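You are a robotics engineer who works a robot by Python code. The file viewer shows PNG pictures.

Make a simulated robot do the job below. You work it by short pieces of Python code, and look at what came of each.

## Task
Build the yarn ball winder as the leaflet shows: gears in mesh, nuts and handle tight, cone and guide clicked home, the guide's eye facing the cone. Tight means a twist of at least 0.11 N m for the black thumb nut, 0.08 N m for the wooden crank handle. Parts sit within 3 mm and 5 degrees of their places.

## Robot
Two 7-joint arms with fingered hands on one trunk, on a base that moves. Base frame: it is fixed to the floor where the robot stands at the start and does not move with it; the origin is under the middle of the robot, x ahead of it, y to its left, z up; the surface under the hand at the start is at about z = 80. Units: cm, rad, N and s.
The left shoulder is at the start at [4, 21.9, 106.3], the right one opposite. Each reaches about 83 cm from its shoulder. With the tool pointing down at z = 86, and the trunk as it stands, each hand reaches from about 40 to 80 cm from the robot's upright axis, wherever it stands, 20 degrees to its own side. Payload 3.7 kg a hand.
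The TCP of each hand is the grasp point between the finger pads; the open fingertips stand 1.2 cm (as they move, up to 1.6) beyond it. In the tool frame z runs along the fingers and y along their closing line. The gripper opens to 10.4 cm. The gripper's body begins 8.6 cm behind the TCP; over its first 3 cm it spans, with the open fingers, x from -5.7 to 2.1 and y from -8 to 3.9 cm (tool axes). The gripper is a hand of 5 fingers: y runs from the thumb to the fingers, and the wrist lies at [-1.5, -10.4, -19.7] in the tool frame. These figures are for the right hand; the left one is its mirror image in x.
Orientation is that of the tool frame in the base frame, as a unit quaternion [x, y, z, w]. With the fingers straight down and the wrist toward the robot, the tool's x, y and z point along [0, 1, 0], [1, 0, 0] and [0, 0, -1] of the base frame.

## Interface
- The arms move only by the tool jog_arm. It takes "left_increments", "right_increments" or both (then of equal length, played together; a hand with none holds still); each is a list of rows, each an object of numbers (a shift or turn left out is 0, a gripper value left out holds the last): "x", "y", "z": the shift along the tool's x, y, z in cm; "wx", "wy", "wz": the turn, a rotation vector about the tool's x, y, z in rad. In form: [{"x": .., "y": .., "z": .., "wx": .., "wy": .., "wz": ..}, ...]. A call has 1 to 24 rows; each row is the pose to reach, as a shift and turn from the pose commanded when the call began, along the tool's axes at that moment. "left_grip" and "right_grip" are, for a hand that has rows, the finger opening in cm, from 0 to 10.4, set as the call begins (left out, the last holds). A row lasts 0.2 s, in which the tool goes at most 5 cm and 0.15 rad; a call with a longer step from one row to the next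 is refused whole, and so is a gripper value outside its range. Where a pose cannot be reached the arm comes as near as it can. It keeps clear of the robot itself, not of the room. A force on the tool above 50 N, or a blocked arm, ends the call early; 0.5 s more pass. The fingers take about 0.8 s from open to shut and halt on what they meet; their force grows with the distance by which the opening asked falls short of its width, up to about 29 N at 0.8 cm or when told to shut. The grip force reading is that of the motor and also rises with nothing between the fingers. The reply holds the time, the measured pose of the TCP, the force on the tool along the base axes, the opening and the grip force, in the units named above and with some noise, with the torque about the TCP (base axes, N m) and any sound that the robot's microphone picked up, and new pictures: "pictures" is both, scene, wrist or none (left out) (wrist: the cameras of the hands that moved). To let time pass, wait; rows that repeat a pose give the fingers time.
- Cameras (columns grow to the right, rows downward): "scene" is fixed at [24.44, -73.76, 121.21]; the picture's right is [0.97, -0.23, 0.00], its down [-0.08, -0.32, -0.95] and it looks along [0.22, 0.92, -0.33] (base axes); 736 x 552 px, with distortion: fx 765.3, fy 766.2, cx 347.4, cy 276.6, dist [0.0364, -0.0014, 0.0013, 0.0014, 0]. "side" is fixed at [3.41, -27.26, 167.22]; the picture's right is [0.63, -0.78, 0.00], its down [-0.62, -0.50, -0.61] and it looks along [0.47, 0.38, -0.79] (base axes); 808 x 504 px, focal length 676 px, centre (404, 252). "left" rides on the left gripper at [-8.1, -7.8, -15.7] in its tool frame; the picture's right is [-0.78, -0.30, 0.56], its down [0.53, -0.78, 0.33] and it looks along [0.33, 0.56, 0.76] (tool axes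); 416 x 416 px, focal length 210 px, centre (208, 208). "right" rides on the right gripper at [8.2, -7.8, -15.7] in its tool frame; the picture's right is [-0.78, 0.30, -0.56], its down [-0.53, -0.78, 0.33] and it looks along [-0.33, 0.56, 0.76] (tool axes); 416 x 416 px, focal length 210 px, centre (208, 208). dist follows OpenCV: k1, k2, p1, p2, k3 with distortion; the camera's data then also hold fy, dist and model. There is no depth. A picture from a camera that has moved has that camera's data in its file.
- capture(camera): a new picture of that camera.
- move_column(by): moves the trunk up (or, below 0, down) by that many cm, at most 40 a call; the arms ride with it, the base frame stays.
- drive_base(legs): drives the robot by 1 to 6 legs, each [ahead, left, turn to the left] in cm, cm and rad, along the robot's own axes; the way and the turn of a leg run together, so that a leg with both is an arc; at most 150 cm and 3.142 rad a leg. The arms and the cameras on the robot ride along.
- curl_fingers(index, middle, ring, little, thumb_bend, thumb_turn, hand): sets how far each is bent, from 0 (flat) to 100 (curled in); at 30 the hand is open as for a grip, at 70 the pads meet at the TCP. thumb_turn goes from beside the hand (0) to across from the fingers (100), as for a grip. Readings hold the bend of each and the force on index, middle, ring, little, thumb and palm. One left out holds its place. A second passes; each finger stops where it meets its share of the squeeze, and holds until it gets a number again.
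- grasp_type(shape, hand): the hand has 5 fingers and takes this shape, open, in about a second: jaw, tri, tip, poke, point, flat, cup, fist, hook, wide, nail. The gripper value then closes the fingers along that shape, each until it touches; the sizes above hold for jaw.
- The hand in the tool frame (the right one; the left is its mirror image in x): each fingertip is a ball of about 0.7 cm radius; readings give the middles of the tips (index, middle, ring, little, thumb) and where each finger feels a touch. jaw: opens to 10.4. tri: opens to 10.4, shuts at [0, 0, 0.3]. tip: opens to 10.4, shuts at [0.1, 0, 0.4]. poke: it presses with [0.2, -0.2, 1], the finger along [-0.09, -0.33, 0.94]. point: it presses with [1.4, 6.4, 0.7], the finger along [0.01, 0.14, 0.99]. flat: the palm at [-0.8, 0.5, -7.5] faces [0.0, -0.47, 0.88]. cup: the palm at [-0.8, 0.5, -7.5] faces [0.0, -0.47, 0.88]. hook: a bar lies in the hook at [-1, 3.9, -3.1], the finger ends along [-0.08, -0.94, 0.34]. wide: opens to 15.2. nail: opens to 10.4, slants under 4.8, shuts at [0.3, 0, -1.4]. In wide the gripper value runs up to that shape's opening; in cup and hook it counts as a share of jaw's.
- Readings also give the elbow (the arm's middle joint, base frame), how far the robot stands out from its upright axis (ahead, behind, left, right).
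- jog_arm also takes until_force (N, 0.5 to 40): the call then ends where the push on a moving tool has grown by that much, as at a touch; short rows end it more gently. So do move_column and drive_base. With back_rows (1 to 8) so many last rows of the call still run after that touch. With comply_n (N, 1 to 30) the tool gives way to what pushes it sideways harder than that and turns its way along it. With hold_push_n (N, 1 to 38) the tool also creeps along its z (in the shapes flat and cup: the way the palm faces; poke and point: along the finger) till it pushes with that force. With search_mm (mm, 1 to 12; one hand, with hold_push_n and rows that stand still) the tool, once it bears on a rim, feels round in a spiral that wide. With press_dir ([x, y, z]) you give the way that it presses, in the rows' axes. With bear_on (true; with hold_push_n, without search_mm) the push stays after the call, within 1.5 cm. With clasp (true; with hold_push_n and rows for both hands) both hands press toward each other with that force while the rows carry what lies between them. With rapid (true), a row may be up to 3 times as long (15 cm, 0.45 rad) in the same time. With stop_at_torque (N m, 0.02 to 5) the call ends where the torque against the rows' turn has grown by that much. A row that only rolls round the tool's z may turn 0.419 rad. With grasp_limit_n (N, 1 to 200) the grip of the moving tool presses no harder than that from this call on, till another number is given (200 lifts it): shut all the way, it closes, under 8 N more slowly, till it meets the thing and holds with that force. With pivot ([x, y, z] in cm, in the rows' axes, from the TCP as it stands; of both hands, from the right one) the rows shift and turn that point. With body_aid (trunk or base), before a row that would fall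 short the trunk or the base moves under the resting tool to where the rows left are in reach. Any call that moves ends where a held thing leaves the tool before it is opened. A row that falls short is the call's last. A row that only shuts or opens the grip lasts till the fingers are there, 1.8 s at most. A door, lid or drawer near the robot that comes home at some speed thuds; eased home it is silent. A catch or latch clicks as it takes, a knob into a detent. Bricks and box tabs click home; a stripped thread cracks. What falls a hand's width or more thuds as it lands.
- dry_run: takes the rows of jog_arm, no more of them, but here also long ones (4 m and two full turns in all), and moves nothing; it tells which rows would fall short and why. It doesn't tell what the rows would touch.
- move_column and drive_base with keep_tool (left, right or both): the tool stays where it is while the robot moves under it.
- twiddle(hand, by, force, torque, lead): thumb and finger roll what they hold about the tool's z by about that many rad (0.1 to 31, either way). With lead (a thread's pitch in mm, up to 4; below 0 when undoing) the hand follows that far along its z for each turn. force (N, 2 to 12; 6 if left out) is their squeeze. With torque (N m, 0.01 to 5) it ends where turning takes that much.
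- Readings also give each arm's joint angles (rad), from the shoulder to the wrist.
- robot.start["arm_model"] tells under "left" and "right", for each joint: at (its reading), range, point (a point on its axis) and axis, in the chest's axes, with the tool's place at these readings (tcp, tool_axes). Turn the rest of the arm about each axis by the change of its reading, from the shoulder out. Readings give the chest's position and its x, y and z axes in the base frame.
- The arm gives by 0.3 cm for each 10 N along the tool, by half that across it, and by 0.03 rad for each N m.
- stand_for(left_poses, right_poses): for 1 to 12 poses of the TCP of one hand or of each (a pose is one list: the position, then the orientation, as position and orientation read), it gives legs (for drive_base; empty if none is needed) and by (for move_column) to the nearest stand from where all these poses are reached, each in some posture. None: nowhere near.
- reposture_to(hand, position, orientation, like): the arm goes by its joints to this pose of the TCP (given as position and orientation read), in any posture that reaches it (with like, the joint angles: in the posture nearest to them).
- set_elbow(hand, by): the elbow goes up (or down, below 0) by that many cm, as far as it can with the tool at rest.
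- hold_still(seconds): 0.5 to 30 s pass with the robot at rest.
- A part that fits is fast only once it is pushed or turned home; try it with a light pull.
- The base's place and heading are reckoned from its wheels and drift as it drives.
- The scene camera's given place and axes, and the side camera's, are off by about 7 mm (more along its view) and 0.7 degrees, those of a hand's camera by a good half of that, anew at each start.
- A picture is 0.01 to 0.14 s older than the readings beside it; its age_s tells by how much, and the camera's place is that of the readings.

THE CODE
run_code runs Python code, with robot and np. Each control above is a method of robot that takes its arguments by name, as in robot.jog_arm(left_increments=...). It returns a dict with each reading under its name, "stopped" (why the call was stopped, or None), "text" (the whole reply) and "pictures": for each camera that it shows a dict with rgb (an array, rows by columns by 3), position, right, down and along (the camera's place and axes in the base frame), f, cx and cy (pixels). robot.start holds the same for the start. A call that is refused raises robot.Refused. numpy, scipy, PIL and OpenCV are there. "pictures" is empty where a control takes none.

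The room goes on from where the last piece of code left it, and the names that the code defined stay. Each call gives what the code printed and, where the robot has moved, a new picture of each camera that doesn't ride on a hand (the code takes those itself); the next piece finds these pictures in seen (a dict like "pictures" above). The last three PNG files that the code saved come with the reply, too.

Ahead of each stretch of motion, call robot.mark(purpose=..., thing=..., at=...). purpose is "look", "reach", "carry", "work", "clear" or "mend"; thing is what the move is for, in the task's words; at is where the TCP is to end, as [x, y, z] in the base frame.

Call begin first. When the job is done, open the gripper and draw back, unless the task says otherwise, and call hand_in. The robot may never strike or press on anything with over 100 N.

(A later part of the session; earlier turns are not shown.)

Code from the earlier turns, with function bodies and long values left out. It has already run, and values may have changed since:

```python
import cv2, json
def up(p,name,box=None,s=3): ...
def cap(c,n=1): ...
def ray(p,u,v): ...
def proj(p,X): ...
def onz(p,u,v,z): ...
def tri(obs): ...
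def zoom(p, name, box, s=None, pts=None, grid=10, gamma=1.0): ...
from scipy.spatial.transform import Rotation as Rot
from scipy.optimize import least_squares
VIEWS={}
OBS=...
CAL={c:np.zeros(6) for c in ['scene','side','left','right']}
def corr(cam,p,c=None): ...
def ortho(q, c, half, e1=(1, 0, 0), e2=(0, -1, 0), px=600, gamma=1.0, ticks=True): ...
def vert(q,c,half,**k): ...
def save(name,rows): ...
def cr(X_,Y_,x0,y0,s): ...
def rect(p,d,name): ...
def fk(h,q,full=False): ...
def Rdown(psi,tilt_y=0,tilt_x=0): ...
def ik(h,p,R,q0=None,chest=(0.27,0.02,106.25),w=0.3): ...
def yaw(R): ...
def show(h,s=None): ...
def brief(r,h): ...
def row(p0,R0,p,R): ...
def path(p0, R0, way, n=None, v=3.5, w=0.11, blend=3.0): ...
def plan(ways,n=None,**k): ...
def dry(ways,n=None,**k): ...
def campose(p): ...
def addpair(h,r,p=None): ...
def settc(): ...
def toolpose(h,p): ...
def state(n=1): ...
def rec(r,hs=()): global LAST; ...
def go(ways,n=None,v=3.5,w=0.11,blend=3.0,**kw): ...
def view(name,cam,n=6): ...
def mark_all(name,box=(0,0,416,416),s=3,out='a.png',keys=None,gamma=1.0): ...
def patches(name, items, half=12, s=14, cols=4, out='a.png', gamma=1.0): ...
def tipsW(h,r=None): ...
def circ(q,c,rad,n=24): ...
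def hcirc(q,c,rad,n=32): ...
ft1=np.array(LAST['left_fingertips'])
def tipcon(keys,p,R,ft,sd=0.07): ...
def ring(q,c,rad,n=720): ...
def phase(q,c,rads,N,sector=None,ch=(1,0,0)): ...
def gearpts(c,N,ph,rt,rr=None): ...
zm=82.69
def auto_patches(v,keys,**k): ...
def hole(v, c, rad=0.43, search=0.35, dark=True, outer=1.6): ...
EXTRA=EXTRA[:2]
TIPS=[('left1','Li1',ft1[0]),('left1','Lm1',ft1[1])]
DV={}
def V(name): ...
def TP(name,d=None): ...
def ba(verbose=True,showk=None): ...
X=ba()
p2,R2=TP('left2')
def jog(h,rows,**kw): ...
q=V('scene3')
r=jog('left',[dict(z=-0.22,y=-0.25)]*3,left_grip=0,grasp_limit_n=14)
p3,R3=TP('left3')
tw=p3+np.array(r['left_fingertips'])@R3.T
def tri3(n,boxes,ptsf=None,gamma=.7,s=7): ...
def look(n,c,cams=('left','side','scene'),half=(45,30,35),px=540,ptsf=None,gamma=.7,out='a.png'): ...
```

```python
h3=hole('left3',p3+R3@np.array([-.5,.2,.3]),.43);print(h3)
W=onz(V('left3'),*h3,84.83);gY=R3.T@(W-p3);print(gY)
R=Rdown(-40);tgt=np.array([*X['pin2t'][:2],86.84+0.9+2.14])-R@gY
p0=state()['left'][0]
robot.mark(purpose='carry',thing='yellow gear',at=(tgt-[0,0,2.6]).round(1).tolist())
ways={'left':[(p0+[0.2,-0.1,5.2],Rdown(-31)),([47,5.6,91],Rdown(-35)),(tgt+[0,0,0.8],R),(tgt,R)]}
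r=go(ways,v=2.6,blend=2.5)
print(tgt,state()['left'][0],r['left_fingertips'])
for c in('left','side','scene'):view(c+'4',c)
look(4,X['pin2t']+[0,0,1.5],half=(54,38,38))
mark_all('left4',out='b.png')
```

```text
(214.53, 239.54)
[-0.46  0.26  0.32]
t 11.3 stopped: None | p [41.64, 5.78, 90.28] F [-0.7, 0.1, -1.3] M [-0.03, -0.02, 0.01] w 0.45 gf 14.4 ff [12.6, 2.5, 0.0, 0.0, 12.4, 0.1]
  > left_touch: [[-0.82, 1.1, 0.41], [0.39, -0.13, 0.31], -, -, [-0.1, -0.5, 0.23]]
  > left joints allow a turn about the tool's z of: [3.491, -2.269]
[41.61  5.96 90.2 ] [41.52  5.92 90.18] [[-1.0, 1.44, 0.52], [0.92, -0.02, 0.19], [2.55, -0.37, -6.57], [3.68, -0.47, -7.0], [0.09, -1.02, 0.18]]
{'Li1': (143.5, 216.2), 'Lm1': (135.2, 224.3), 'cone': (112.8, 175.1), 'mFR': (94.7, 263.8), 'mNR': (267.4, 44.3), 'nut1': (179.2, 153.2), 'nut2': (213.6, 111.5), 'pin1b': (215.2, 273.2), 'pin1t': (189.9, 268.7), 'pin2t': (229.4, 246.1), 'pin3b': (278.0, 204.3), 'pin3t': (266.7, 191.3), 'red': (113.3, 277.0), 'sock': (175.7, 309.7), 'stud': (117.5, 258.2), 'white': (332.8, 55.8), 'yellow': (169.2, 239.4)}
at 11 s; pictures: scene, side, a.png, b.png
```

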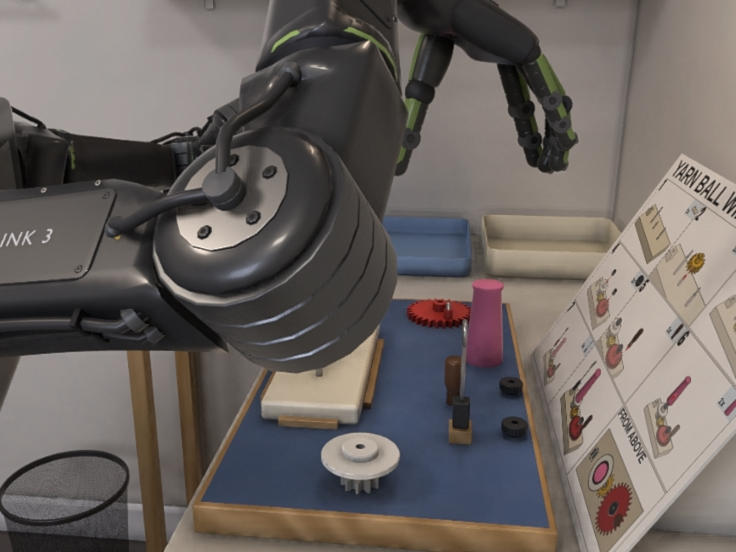

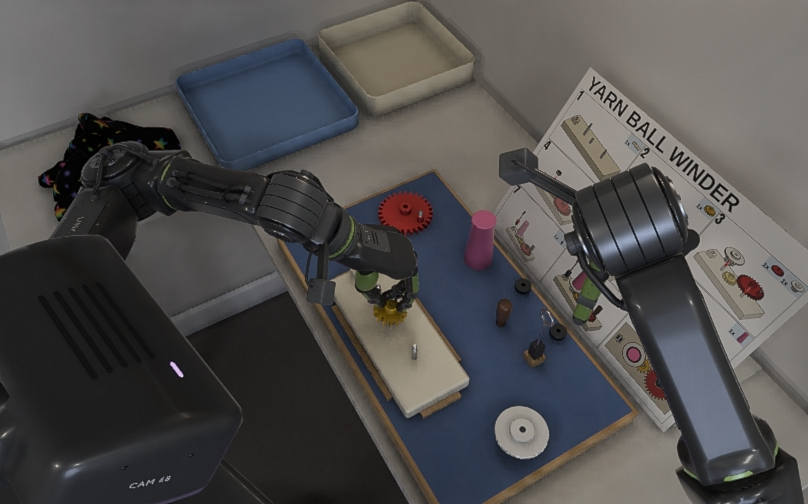

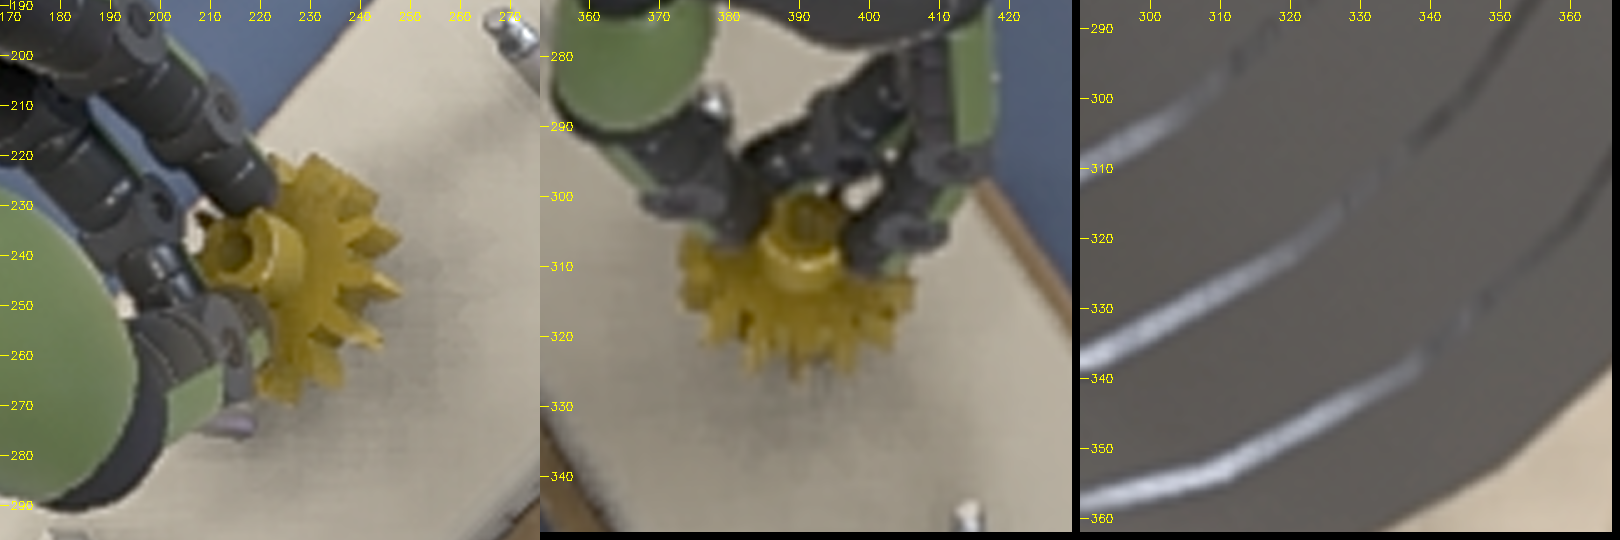

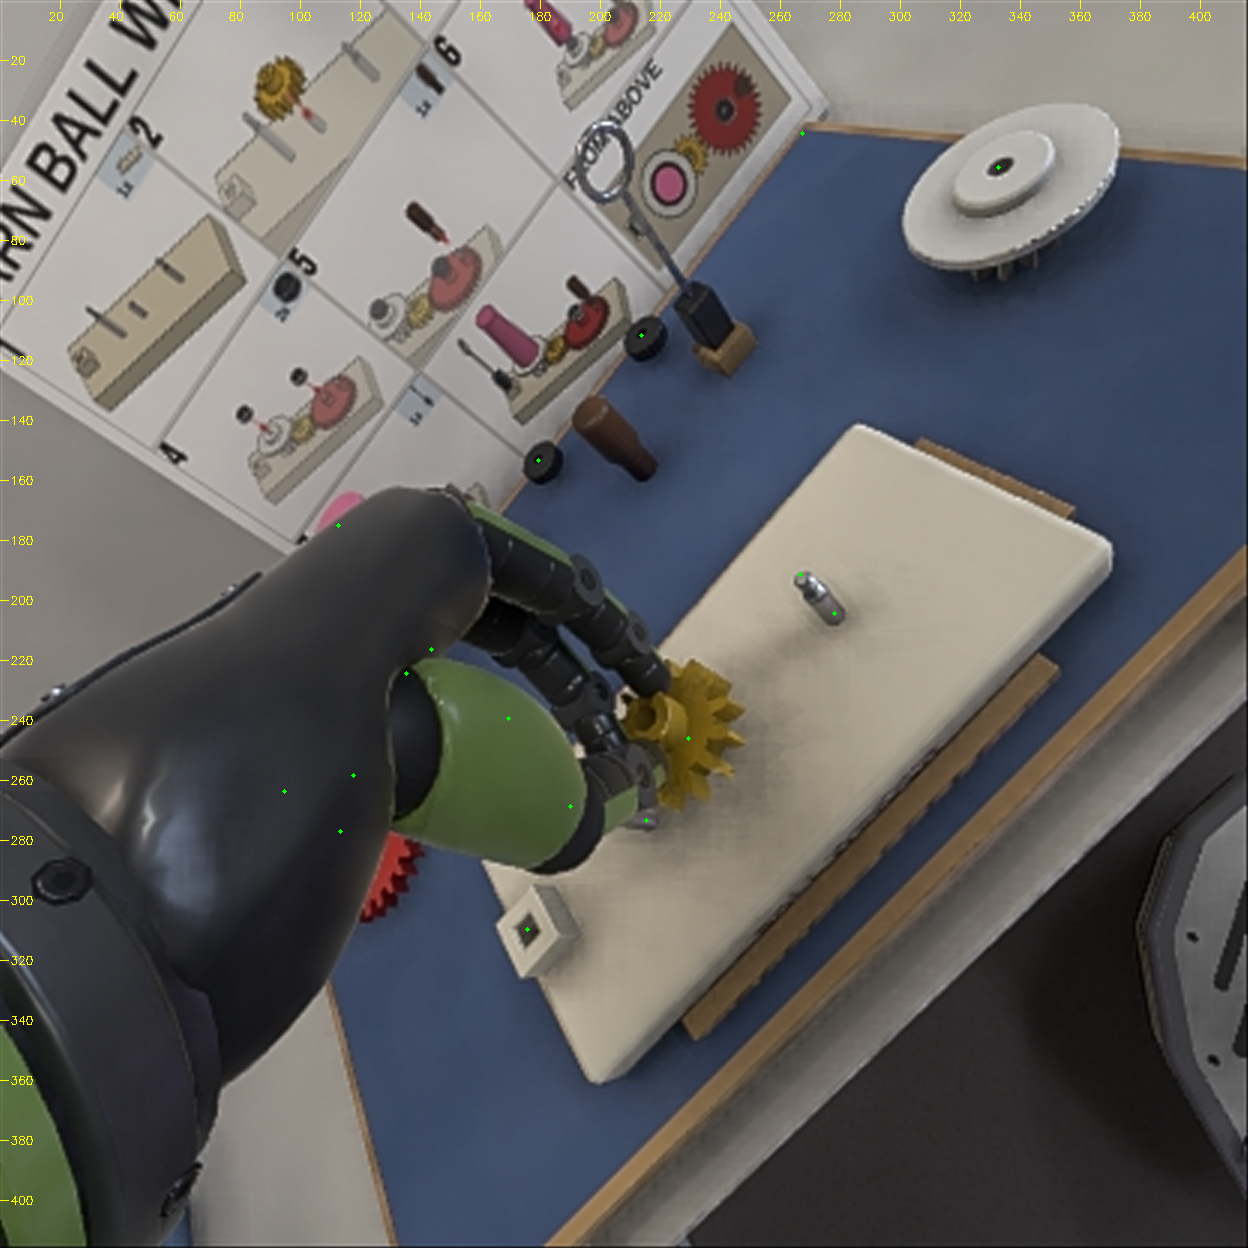

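```python
def gearpoly(N,rt,rr,wt=.07,wp=.17,wr=.2,rp=None):
    rp=rp or rt-.3;pts=[]
    for k in range(N):
        a=2*np.pi*k/N;u=np.array([np.cos(a),np.sin(a)]);v=np.array([-u[1],u[0]])
        for r_,w_ in((rr,-wr),(rp,-wp),(rt,-wt),(rt,wt),(rp,wp),(rr,wr)): pts.append(u*r_+v*w_)
    return np.array(pts)
def cpoly(r,n=32,c=(0,0)): t=np.linspace(0,2*np.pi,n,endpoint=False);return np.stack([c[0]+r*np.cos(t),c[1]+r*np.sin(t)],1)
def render(q,prisms,p,R,box,ss=6):
    x0,y0,x1,y1=box;im=np.zeros(((y1-y0)*ss,(x1-x0)*ss),np.uint8)
    for pr in prisms:
        poly,z0,z1=pr[:3];poly1=pr[3] if len(pr)>3 else poly
        f=lambda pl,z:np.round(((proj(q,p+np.c_[pl,np.full(len(pl),z)]@R.T)-[x0,y0]+.5)*ss-.5)*16).astype(np.int32)
        A=f(poly,z0);B=f(poly1,z1)
        cv2.fillPoly(im,[A],255,shift=4);cv2.fillPoly(im,[B],255,shift=4)
        for i in range(len(A)):
            j=(i+1)%len(A);cv2.fillConvexPoly(im,np.array([A[i],A[j],B[j],B[i]]),255,shift=4)
    return cv2.resize(im,(x1-x0,y1-y0),interpolation=cv2.INTER_AREA)/255.
def outline(q,prisms,p,R,faces=(1,)):
    o=[]
    for pr in prisms:
        for f in faces:
            pl=pr[3] if (f==1 and len(pr)>3) else pr[0]
            o.append(proj(q,p+np.c_[pl,np.full(len(pl),pr[1+f])]@R.T))
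    return np.vstack(o)
YEL=[(gearpoly(14,2.4,1.72),0,1.08),(cpoly(.9),1.08,2.14)]
def yel_alpha(im):
    im=im.astype(float);s=im.sum(2)+1;ch=(im[...,0]-im[...,2])/s
    a=np.clip((ch-0.08)/(0.30-0.08),0,1)
    occ=((im.max(2)<100)&(ch<0.17)&(im[...,2]-im[...,0]<14))|((im[...,1]>im[...,0]+4)&(im[...,1]>im[...,2]+10))
    return a,cv2.dilate(occ.astype(np.uint8),np.ones((3,3)))==0
def fitpose(views,prisms,alpha,p,R,rad=3.2,pts=(),blur=.6,prior=None,wpt=3):
    data=[]
    for v in views:
        q=V(v);u=proj(q,p+R@[0,0,1]).round().astype(int);hf=int(rad*q['f']/((p-q['position'])@q['along']))+4
        H_,W_=q['rgb'].shape[:2];box=(max(0,u[0]-hf),max(0,u[1]-hf),min(W_,u[0]+hf),min(H_,u[1]+hf));a,m=alpha(q['rgb'][box[1]:box[3],box[0]:box[2]]);data.append((q,box,a,m))
    def pose(x): return p+x[:3],Rot.from_rotvec(x[3:]/2).as_matrix()@R
    def res(x,b):
        pp,RR=pose(x);r=[]
        for q,box,a,m in data:
            s=cv2.GaussianBlur(render(q,prisms,pp,RR,box),(0,0),blur);d=(s-a)*m
            r.append((cv2.GaussianBlur(d,(0,0),b) if b else d).ravel())
        for v,loc,uv in pts: r.append(wpt*(proj(V(v),pp+RR@np.array(loc))-uv))
        if prior: r.append(prior(pp,RR))
        return np.concatenate(r)
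    x=np.zeros(6)
    for b in(1.5,1.5,1.5,.8,.8,.8,0,0,0,0):
        r0=res(x,b);J=np.stack([(res(x+.03*e,b)-res(x-.03*e,b))/.06 for e in np.eye(6)],1)
        x=x-np.linalg.solve(J.T@J+np.eye(6)*1,J.T@r0)
    pp,RR=pose(x);print('cost %.1f'%(res(x,0)**2).sum(),'p',pp,'axis',np.round(RR[:,2]*1000)/1000,'tilt %.1f'%np.degrees(np.arccos(RR[2,2])),'phase %.1f'%np.degrees(np.arctan2(RR[1,0]-RR[0,1],RR[0,0]+RR[1,1])))
    T=[]
    for q,box,a,m in data:
        s=max(1,640//max(box[2]-box[0],box[3]-box[1]));o=zoom(q,None,box,s,pts=outline(q,prisms,pp,RR),gamma=.7);t=np.zeros((640,640,3),np.uint8);t[:o.shape[0],:o.shape[1]]=o;T.append(t)
    save('a.png',[T]);return pp,RR
Rz=lambda d:Rot.from_euler('z',d,degrees=True).as_matrix()
OBS['left4']=dict(white=hole('left4',X['white'],.43),nut1=hole('left4',X['nut1'],.3),nut2=hole('left4',X['nut2'],.3));print(OBS['left4'])
patches('a',auto_patches('left4',['pin3t','pin3b','sock','mNR']),half=16,s=10,gamma=.8,out='b.png')
_=fitpose(['left1','side0','scene0'],YEL,yel_alpha,np.array([*X['yellow'][:2],zm]),Rz(1.5))
for ph in(-12,-4,4,12):
    pY,RY=fitpose(['left4','side4'],YEL,yel_alpha,np.array([*X['pin2t'][:2],87.7]),Rz(ph),pts=[('left4',(0,0,2.14),(214.7,238.7)),('side4',(0,0,2.14),(390.7,303.7))])
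```

```text
{'white': (333.36, 55.4), 'nut1': (179.15, 152.88), 'nut2': (213.69, 110.95)}
cost 355.9 p [52.    8.18 82.78] axis [0.05 0.03 1.  ] tilt 3.3 phase 1.4
cost 24.8 p [41.28  5.53 87.8 ] axis [ 0.07 -0.09  0.99] tilt 6.5 phase -8.5
cost 24.6 p [41.28  5.53 87.81] axis [ 0.06 -0.09  0.99] tilt 6.2 phase -8.5
cost 24.6 p [41.28  5.53 87.81] axis [ 0.07 -0.09  0.99] tilt 6.4 phase 17.2
cost 24.6 p [41.29  5.52 87.8 ] axis [ 0.06 -0.09  0.99] tilt 6.0 phase 17.0
at 11 s; pictures: b.png, a.png
```

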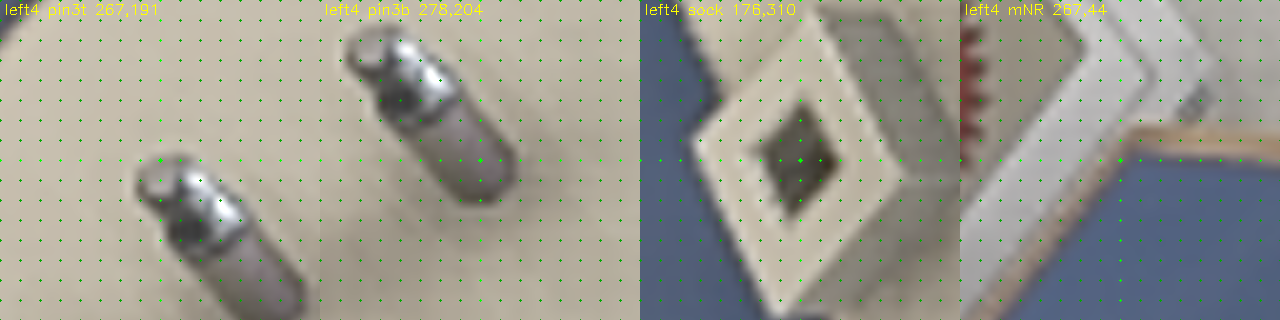

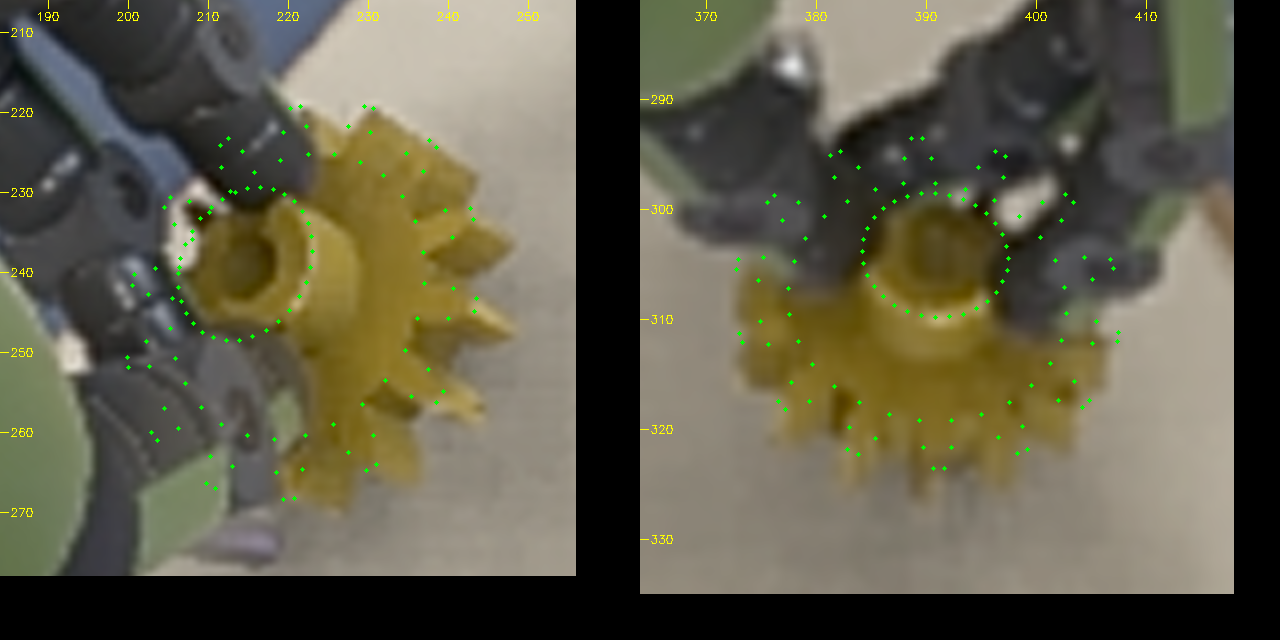

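```python
OBS['left4'].update(pin3t=(266.9,193.0),pin3b=(277.9,205.2),sock=(175.7,310.0),mNR=(267.9,43.2))
X=ba(showk=['pin1t','pin2t','pin3t','sock','red','white'])
view('left4b','left',16);VIEWS['left4']=VIEWS['left4b']
a=zoom(V('left3'),None,(195,212,255,278),12,gamma=.8,grid=5);b=zoom(V('left4'),None,(195,212,255,278),12,gamma=.8,grid=5)
save('b.png',[[a,b]])
a=zoom(V('side3'),None,(400,255,440,295),18,gamma=.7,grid=5);b=zoom(V('side4'),None,(370,292,410,332),18,gamma=.7,grid=5)
save('c.png',[[a,b]])
```

```text
scene [-0.09 -0.24 -0.11] [0.38 0.31 0.67]
side [-0.15 -0.03  0.5 ] [-0.2   0.23  0.08]
left [-0.03  0.18  0.19] [-0.25  0.01 -0.08]
right [ 0.48  0.24 -0.71] [-0.01 -0.27  0.07]
left0 true-read [ 0.02 -0.04 -0.06] [ 0.08  0.04 -0.01]
left1 true-read [-0.05  0.01  0.  ] [-0.04  0.02 -0.03]
left2 true-read [0.03 0.13 0.04] [-0.04 -0.04  0.02]
left4 true-read [ 0.03 -0.02 -0.03] [-0.11 -0.02 -0.02]
pin1t [42.83  8.85 89.64] [0.09 0.08 0.13]
pin2t [41.5   5.45 86.85] [0.09 0.08 0.14]
pin3t [39.15 -0.45 88.43] [0.1  0.09 0.13]
red [59.66 17.49 85.06] [0.11 0.11 0.11]
sock [44.86 14.2  86.38] [0.1  0.09 0.13]
white [ 39.14 -17.64  86.4 ] [0.11 0.13 0.1 ]
res ('left0', 'mFL') [ 0.87 -0.06]
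res ('left0', 'pin1b') [-0.53  0.66]
at 11 s; pictures: b.png, c.png
```

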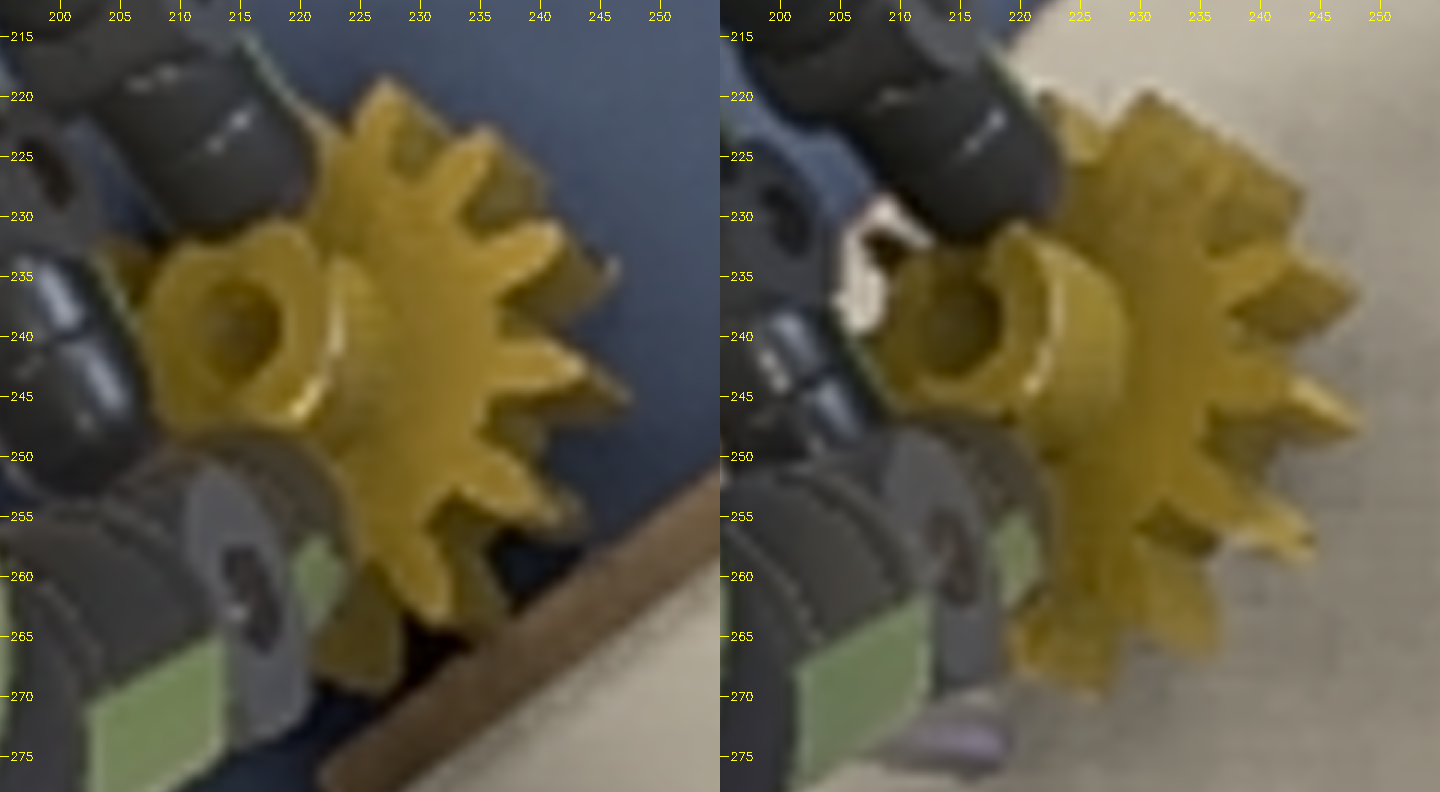

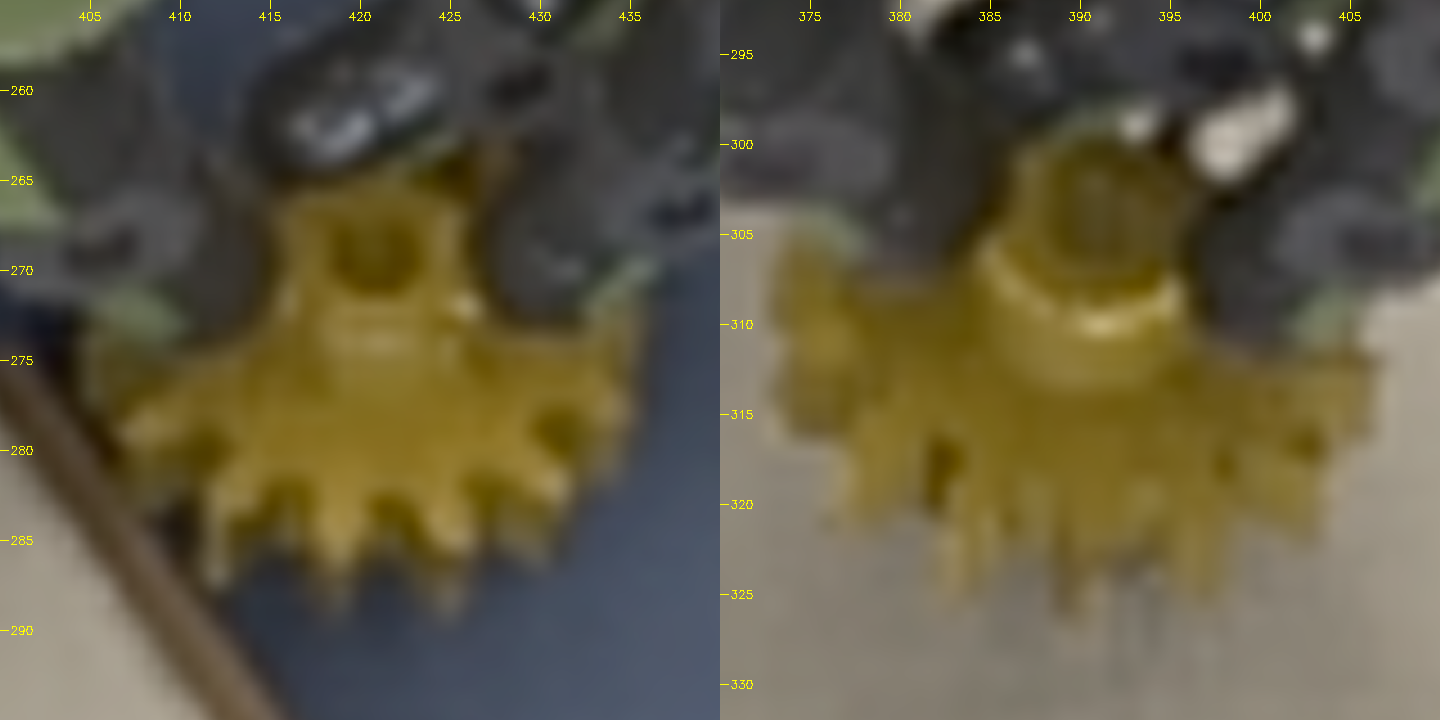

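```python
def fitpts(obs,p,R,N,rt):
    # obs: (view,(u,v),z or local point); tooth tips are matched to the nearest tooth
    t=2*np.pi*np.arange(N)/N
    def res(x):
        pp=p+x[:3];RR=Rot.from_rotvec(x[3:]).as_matrix()@R;r=[]
        for v,uv,z in obs:
            loc=np.c_[rt*np.cos(t),rt*np.sin(t),np.full(N,z)] if np.isscalar(z) else np.array([z])
            e=np.atleast_2d(proj(V(v),pp+loc@RR.T))-uv;r+=list(e[np.argmin((e**2).sum(1))])
        return np.array(r)
    s=least_squares(res,np.zeros(6),loss='soft_l1',f_scale=.6);pp=p+s.x[:3];RR=Rot.from_rotvec(s.x[3:]).as_matrix()@R
    sd=np.sqrt(np.diag(np.linalg.inv(s.jac.T@s.jac)))*.4
    print('rms %.2f'%np.sqrt(np.mean(s.fun**2)),'p',pp,'axis',np.round(RR[:,2]*1000)/1000,'tilt %.1f'%np.degrees(np.arccos(RR[2,2])),'phase %.1f'%np.degrees(np.arctan2(RR[1,0]-RR[0,1],RR[0,0]+RR[1,1])),'sd',sd[:3],np.degrees(sd[3:]))
    return pp,RR
T_,B_,H_=1.08,0.,(0,0,2.14)
o4=[('left4',(215.2,238.8),H_),('left4',(230.7,219.7),T_),('left4',(243.6,227.8),B_),('left4',(242.7,233),T_),('left4',(248.2,236.7),B_),('left4',(242.9,244.1),T_),('left4',(248.5,247.4),B_),('left4',(239.2,255.3),T_),('left4',(244.6,258),B_),('left4',(231.4,264.5),T_),('left4',(236.5,266.8),B_),('left4',(221.7,268.7),T_),('left4',(226.7,269.9),B_),('left4',(221.8,219.7),T_),('left4',(207.3,231.8),T_),
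('side4',(391.4,303.6),H_),('side4',(389.6,326.3),B_),('side4',(383.1,325.3),B_),('side4',(396.9,325.2),B_),('side4',(402.7,322),B_),('side4',(376.9,321.4),B_)]
pY,RY=fitpts(o4,pY,RY,14,2.4)
o3=[('left3',(214.3,239.5),H_),('left3',(227.2,218.5),T_),('left3',(235.6,222.7),T_),('left3',(241.4,230.8),T_),('left3',(246.7,234.1),B_),('left3',(243.7,242.7),T_),('left3',(247.7,245.2),B_),('left3',(239.6,254.1),T_),('left3',(243.75,256.3),B_),('left3',(231.9,263.7),T_),('left3',(203,233),T_),
('side3',(420.8,268.7),H_),('side3',(418.7,289.3),B_),('side3',(425,289.2),B_),('side3',(412.2,287.4),B_),('side3',(430.2,286.5),B_)]
for ph in(-5,8): _=fitpts(o3,np.array([51.55,7.85,zm]),Rz(ph),14,2.4)
p4,R4=TP('left4');print('in tool',R4.T@(pY-p4),R4.T@RY[:,2])
save('a.png',[[zoom(V('left4'),None,(195,212,255,272),12,gamma=.8,grid=5,pts=outline(V('left4'),YEL,pY,RY)),zoom(V('side4'),None,(370,292,410,332),18,gamma=.7,grid=5,pts=outline(V('side4'),YEL,pY,RY))]])
```

```text
rms 0.66 p [41.23  5.49 87.75] axis [ 0.12 -0.07  0.99] tilt 7.8 phase 17.0 sd [0.05 0.02 0.08] [0.82 0.94 0.44]
rms 0.48 p [51.47  7.95 82.91] axis [ 0.05 -0.04  1.  ] tilt 3.6 phase 6.4 sd [0.06 0.03 0.09] [1.04 0.98 0.52]
rms 0.48 p [51.47  7.95 82.91] axis [ 0.05 -0.04  1.  ] tilt 3.6 phase 6.4 sd [0.06 0.03 0.09] [1.06 0.95 0.52]
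in tool [-0.51  0.03  2.41] [ 0.02  0.13 -0.99]
at 11 s; pictures: a.png
```

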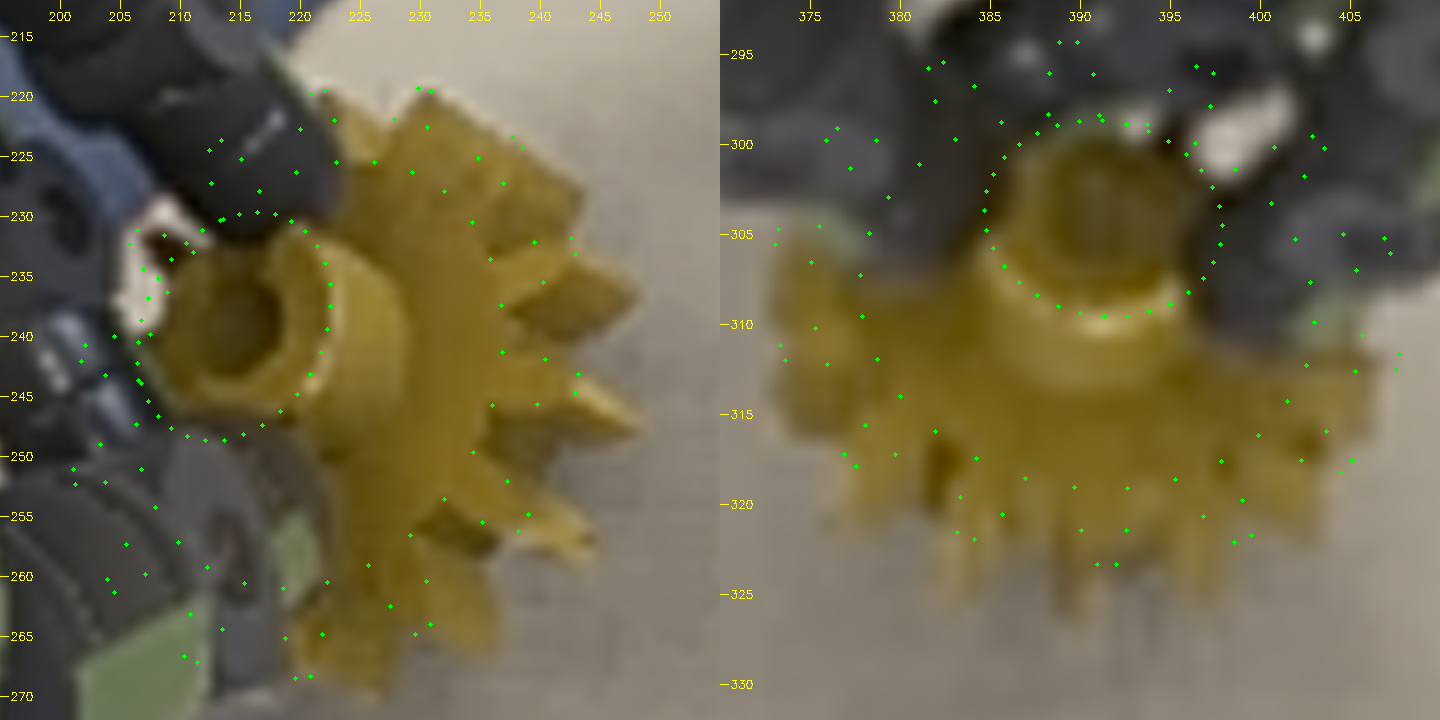

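```python
def align(a,b=(0,0,1)):
    a=np.array(a,float)/np.linalg.norm(a);c=np.cross(a,b);n=np.linalg.norm(c)
    return Rot.from_rotvec(c/max(n,1e-9)*np.arcsin(min(1,n))).as_matrix()
def rel(h,view_,targets,**kw):
    # rows from the visually found pose of that view
    p,R=TP(view_);return jog(h,[row(p,R,a,b) for a,b in targets],**kw)
ax=np.array([.11,-.035,1]);ax/=np.linalg.norm(ax);top=pY+2.14*RY[:,2];bot=top-2.14*ax
Q=align(ax);Rn=Q@R4;goal=np.array([*X['pin2t'][:2],87.2]);pn=goal+Q@(p4-bot);print(bot,pn)
r=rel('left','left4',path(p4,R4,[(pn,Rn)],n=3))
for c in('left','side'):view(c+'5',c,12)
print(r['left_fingertips'])
save('a.png',[[zoom(V('left5'),None,(195,212,255,272),12,gamma=.8,grid=5),zoom(V('side5'),None,(370,294,410,334),18,gamma=.7,grid=5,pts=proj(V('side5'),[[*X['pin2t'][:2],z] for z in(85.13,86.85,87.2,88.28,89.34)]))]])
patches('a',auto_patches('left5',['pin3t','pin3b','sock','mNR','pin1b']),half=16,s=10,gamma=.8,out='b.png',cols=5)
```

```text
[41.25  5.42 87.74] [41.53  6.02 89.62]
t 12.4 stopped: None | p [41.53, 6.07, 89.36] F [0.2, -0.1, -0.4] M [0.0, 0.01, -0.01] w 0.38 gf 14.1 ff [12.5, 1.4, 0.0, 0.0, 12.2, 0.1]
  > left_touch: [[-0.86, 1.07, 0.38], [0.42, 0.03, 0.31], -, -, [-0.16, -0.6, 0.2]]
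  > left joints allow a turn about the tool's z of: [3.665, -2.094]
[[-1.0, 1.44, 0.52], [0.93, -0.13, 0.3], [2.55, -0.37, -6.57], [3.68, -0.47, -7.0], [-0.01, -0.95, 0.23]]
at 12 s; pictures: scene, side, a.png, b.png
```

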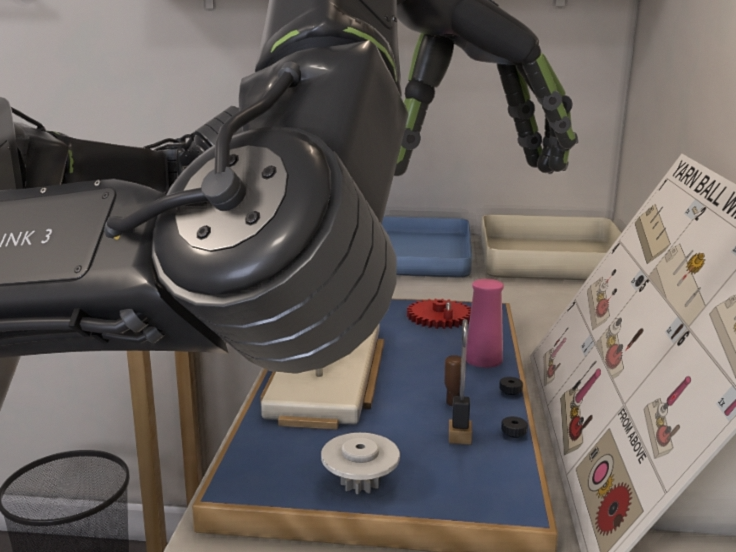

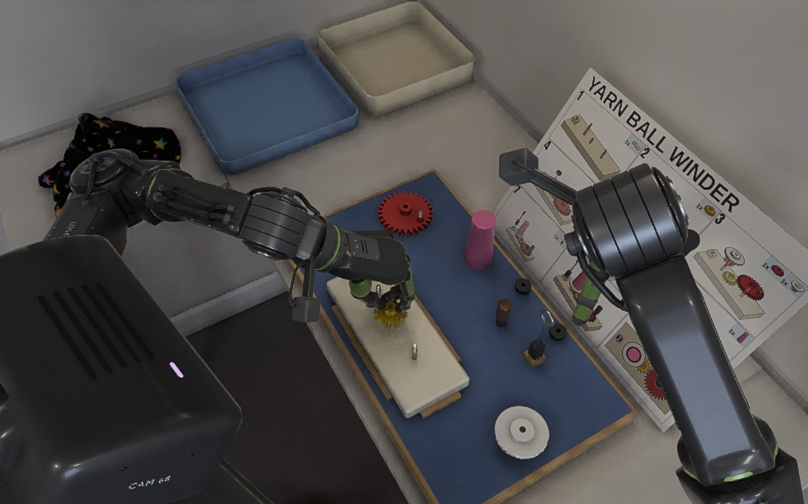

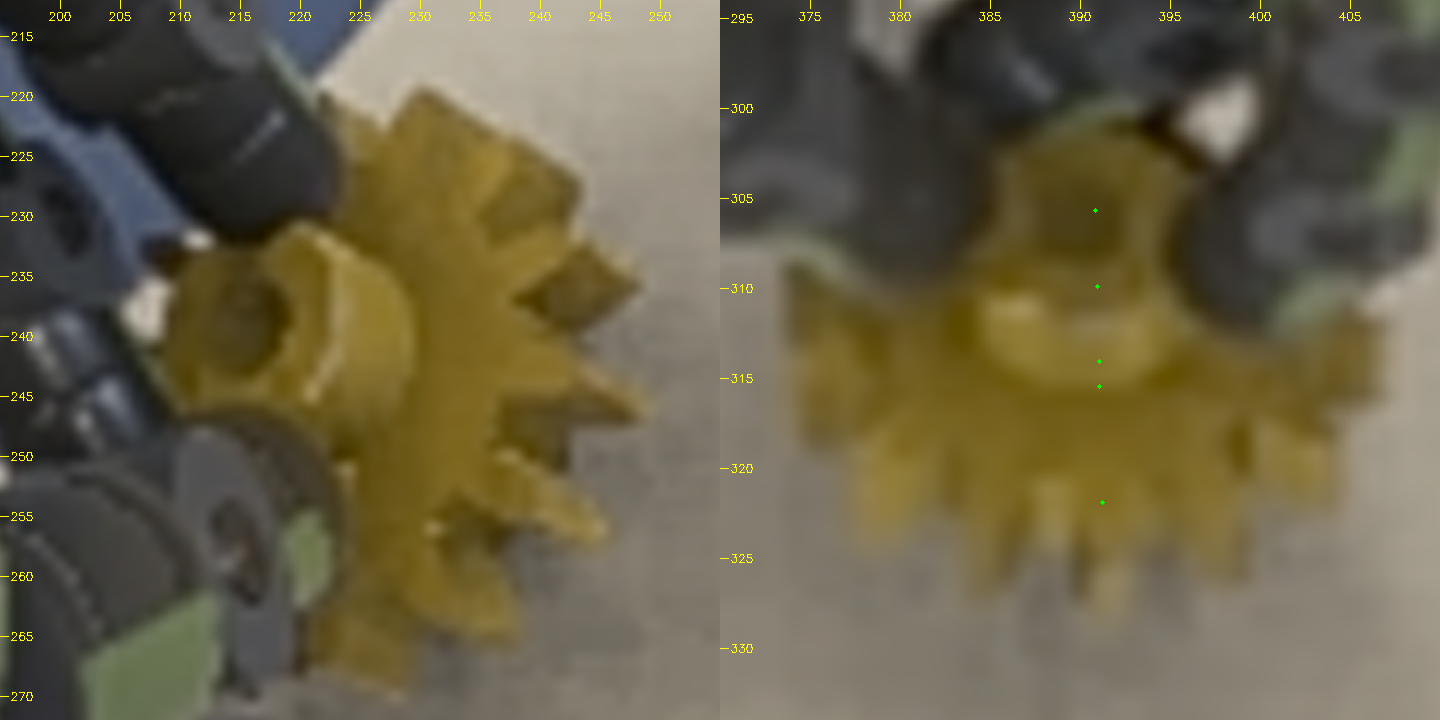

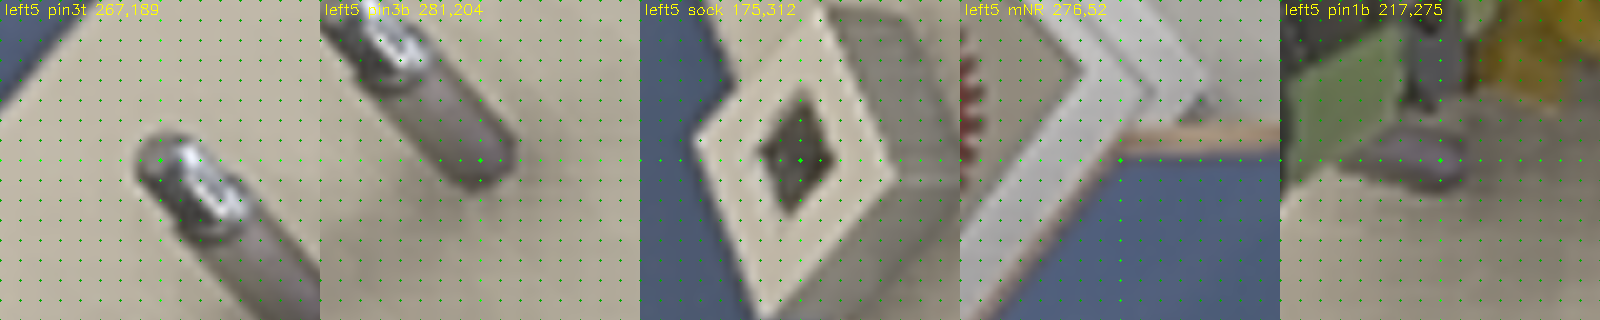

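```python
def resect(v,ob):
    cam,p=VIEWS[v];ns=list(ob)
    def res(d): return np.concatenate([d/np.array([.1,.1,.1,.003,.003,.003]),((np.atleast_2d(proj(corr(cam,p,CAL[cam]+d),[X[n] for n in ns]))-np.array([ob[n] for n in ns]))/.4).ravel()])
    s=least_squares(res,np.zeros(6),loss='soft_l1',f_scale=2);DV[v]=s.x
    print(v,'true-read',TP(v)[0]-toolpose(cam,p)[0],'res',np.round(s.fun[6:]*.4,1),'tool',TP(v)[0])
resect('left5',dict(white=hole('left5',X['white'],.43),nut1=hole('left5',X['nut1'],.3),nut2=hole('left5',X['nut2'],.3),pin3t=(266.9,188.7),pin3b=(280.8,203.2),sock=(174.5,311.8),mNR=(276.6,51.5)))
o5=[('left5',(215.0,238.3),H_),('left5',(230.3,219.3),T_),('left5',(243.6,227.3),B_),('left5',(242.5,232.3),T_),('left5',(248.5,235.8),B_),('left5',(243.3,243.3),T_),('left5',(249.3,246.2),B_),('left5',(240,254.3),T_),('left5',(245.7,256.5),B_),('left5',(237.9,265.5),B_),('left5',(228.5,269.8),B_),('left5',(221.8,219.7),T_),('left5',(206.7,233),T_),
('side5',(390,305.7),H_),('side5',(391.3,328.7),B_),('side5',(384.5,327.7),B_),('side5',(398.5,326.5),B_),('side5',(404,322.5),B_),('side5',(378.3,324.8),B_)]
pY,RY=fitpts(o5,goal,Rz(17),14,2.38)
print(tri([(V('left5'),215,238.3),(V('side5'),390,305.7)]),X['pin2t'])
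```

```text
left5 true-read [-0.02  0.01 -0.04] res [ 0.3 -0.2  0.2  0.   0.1  0.1 -0.4 -0.2  0.2  0.4  0.1 -0.1 -0.7  0.1] tool [41.59  6.09 89.5 ]
rms 0.48 p [41.47  5.55 87.09] axis [ 0.02 -0.02  1.  ] tilt 1.8 phase 18.9 sd [0.05 0.02 0.06] [0.86 0.8  0.53]
(array([41.34,  5.46, 89.46]), [0.03, 0.03]) [41.5   5.45 86.85]
at 12 s; pictures: none, as the robot has not moved
```

```python
def down(h,dxy,zs,**kw):
    p,R=state()[h]
    return jog(h,[row(p,R,p+np.array([dxy[0],dxy[1],-z]),R) for z in zs],**kw)
r=down('left',(.08,-.04),[.1,.25,.4,.55,.75,1.0,1.3,1.6,1.8,1.95,2.1,2.2,2.3],until_force=3)
for c in('left','side'):view(c+'6',c,8)
print(state()['left'][0],r['left_fingertips'])
save('a.png',[[zoom(V('left6'),None,(195,212,255,272),12,gamma=.8,grid=5),zoom(V('side6'),None,(370,298,410,338),18,gamma=.7,grid=5,pts=proj(V('side6'),[[*X['pin2t'][:2],z] for z in(85.13,86.21,87.27)]))]])
```

```text
t 15.5 stopped: None | p [41.69, 5.88, 87.39] F [0.3, -0.9, 1.7] M [-0.02, -0.03, 0.02] w 0.49 gf 8.7 ff [7.1, 0.0, 0.1, 0.0, 6.9, 0.1]
  > left_touch: [[-0.83, 1.1, 0.44], -, -, -, [-0.4, -0.76, 0.43]]
  > left joints allow a turn about the tool's z of: [3.665, -2.094]
[41.86  6.12 87.36] [[-0.86, 1.49, 0.47], [0.96, -0.18, 0.26], [2.55, -0.37, -6.57], [3.68, -0.47, -7.0], [-0.15, -1.16, 0.28]]
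at 16 s; pictures: scene, side, a.png
```

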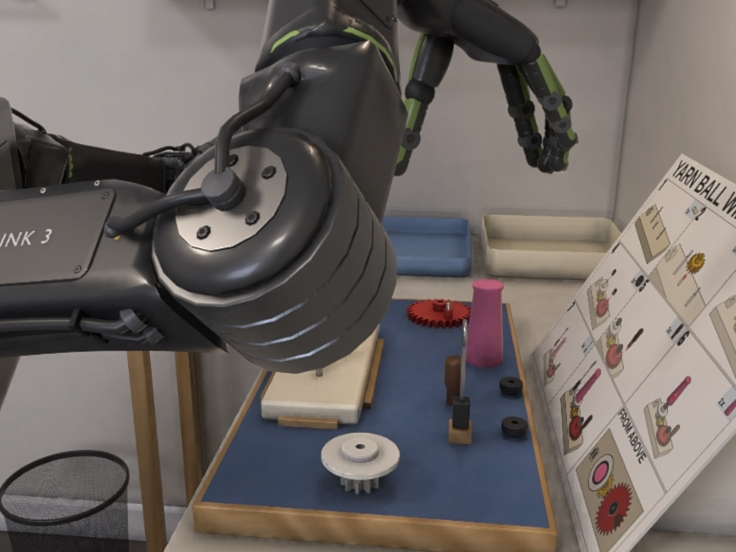

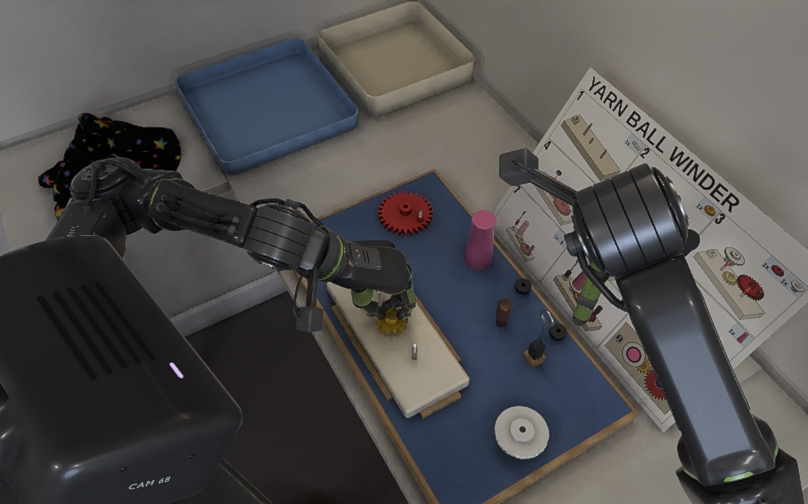

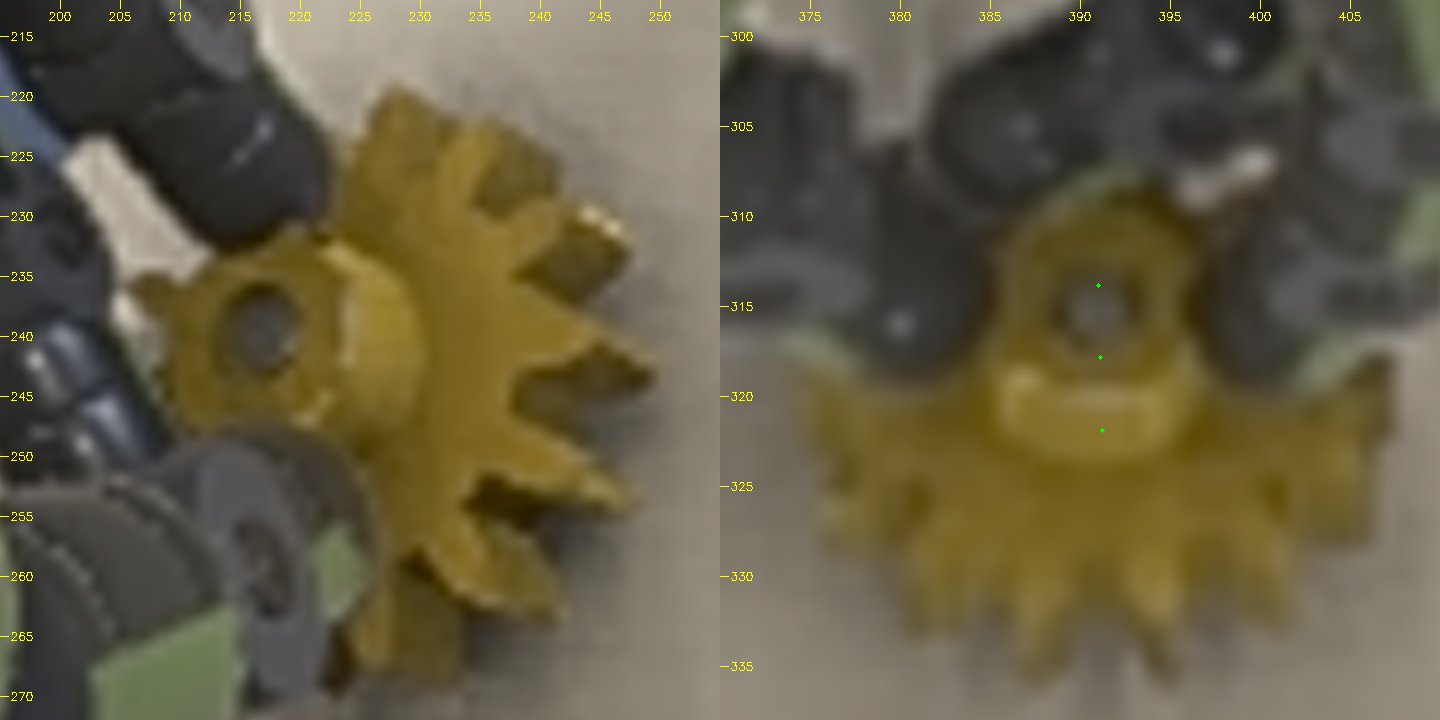

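```python
p0,R0=state()['left']
Rp=Rdown(-2);pr=np.array([*X['red'][:2],88.3])
robot.mark(purpose='clear',thing='yellow gear',at=(p0+[0,0,3]).round(1).tolist())
r=go({'left':[(p0+[0,0,3.0],R0)]},n=3,left_grip=3.2)
robot.mark(purpose='reach',thing='red gear',at=[59.7,17.5,84.0])
p0,R0=state()['left']
r=go({'left':[(p0+[0.5,0.3,3.5],Rdown(-38)),([56,15.5,93],Rdown(-8)),(pr,Rp)]},left_grip=10.4,v=4)
print(r['left_fingertips'],state()['left'][0])
for c in('left','side','scene'):view(c+'7',c,8)
mark_all('left7',keys=['red','stud','pin1t','pin2t','pin3t','sock','nut1','nut2','cone','mFR','mFL'])
look(7,X['pin2t'],cams=('side',),half=(45,),out='b.png',px=900)
```

```text
t 16.6 stopped: None | p [41.48, 5.9, 90.2] F [0.0, 0.1, 0.3] M [0.04, 0.01, 0.01] w 3.17 gf 0.0 ff [0.1, 0.0, 0.0, 0.1, 0.0, 0.0]
  > left joints allow a turn about the tool's z of: [3.665, -2.094]
t 19.3 stopped: None | p [59.62, 17.51, 88.25] F [0.1, -0.1, 0.3] M [-0.04, 0.01, -0.02] w 9.62 gf 0.0 ff [0.1, 0.0, 0.0, 0.0, 0.1, 0.1]
  > left joints allow a turn about the tool's z of: [1.92, -2.094]
[[-0.93, 5.83, 0.3], [0.82, 5.85, 0.42], [2.52, -0.75, -5.47], [3.7, -0.84, -6.21], [0.01, -5.89, 0.22]] [59.73 17.51 88.41]
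{'red': (228.2, 250.9), 'stud': (249.7, 233.4), 'cone': (372.2, 94.7), 'mFR': (194.6, 195.2)}
at 24 s; pictures: scene, side, a.png, b.png
```

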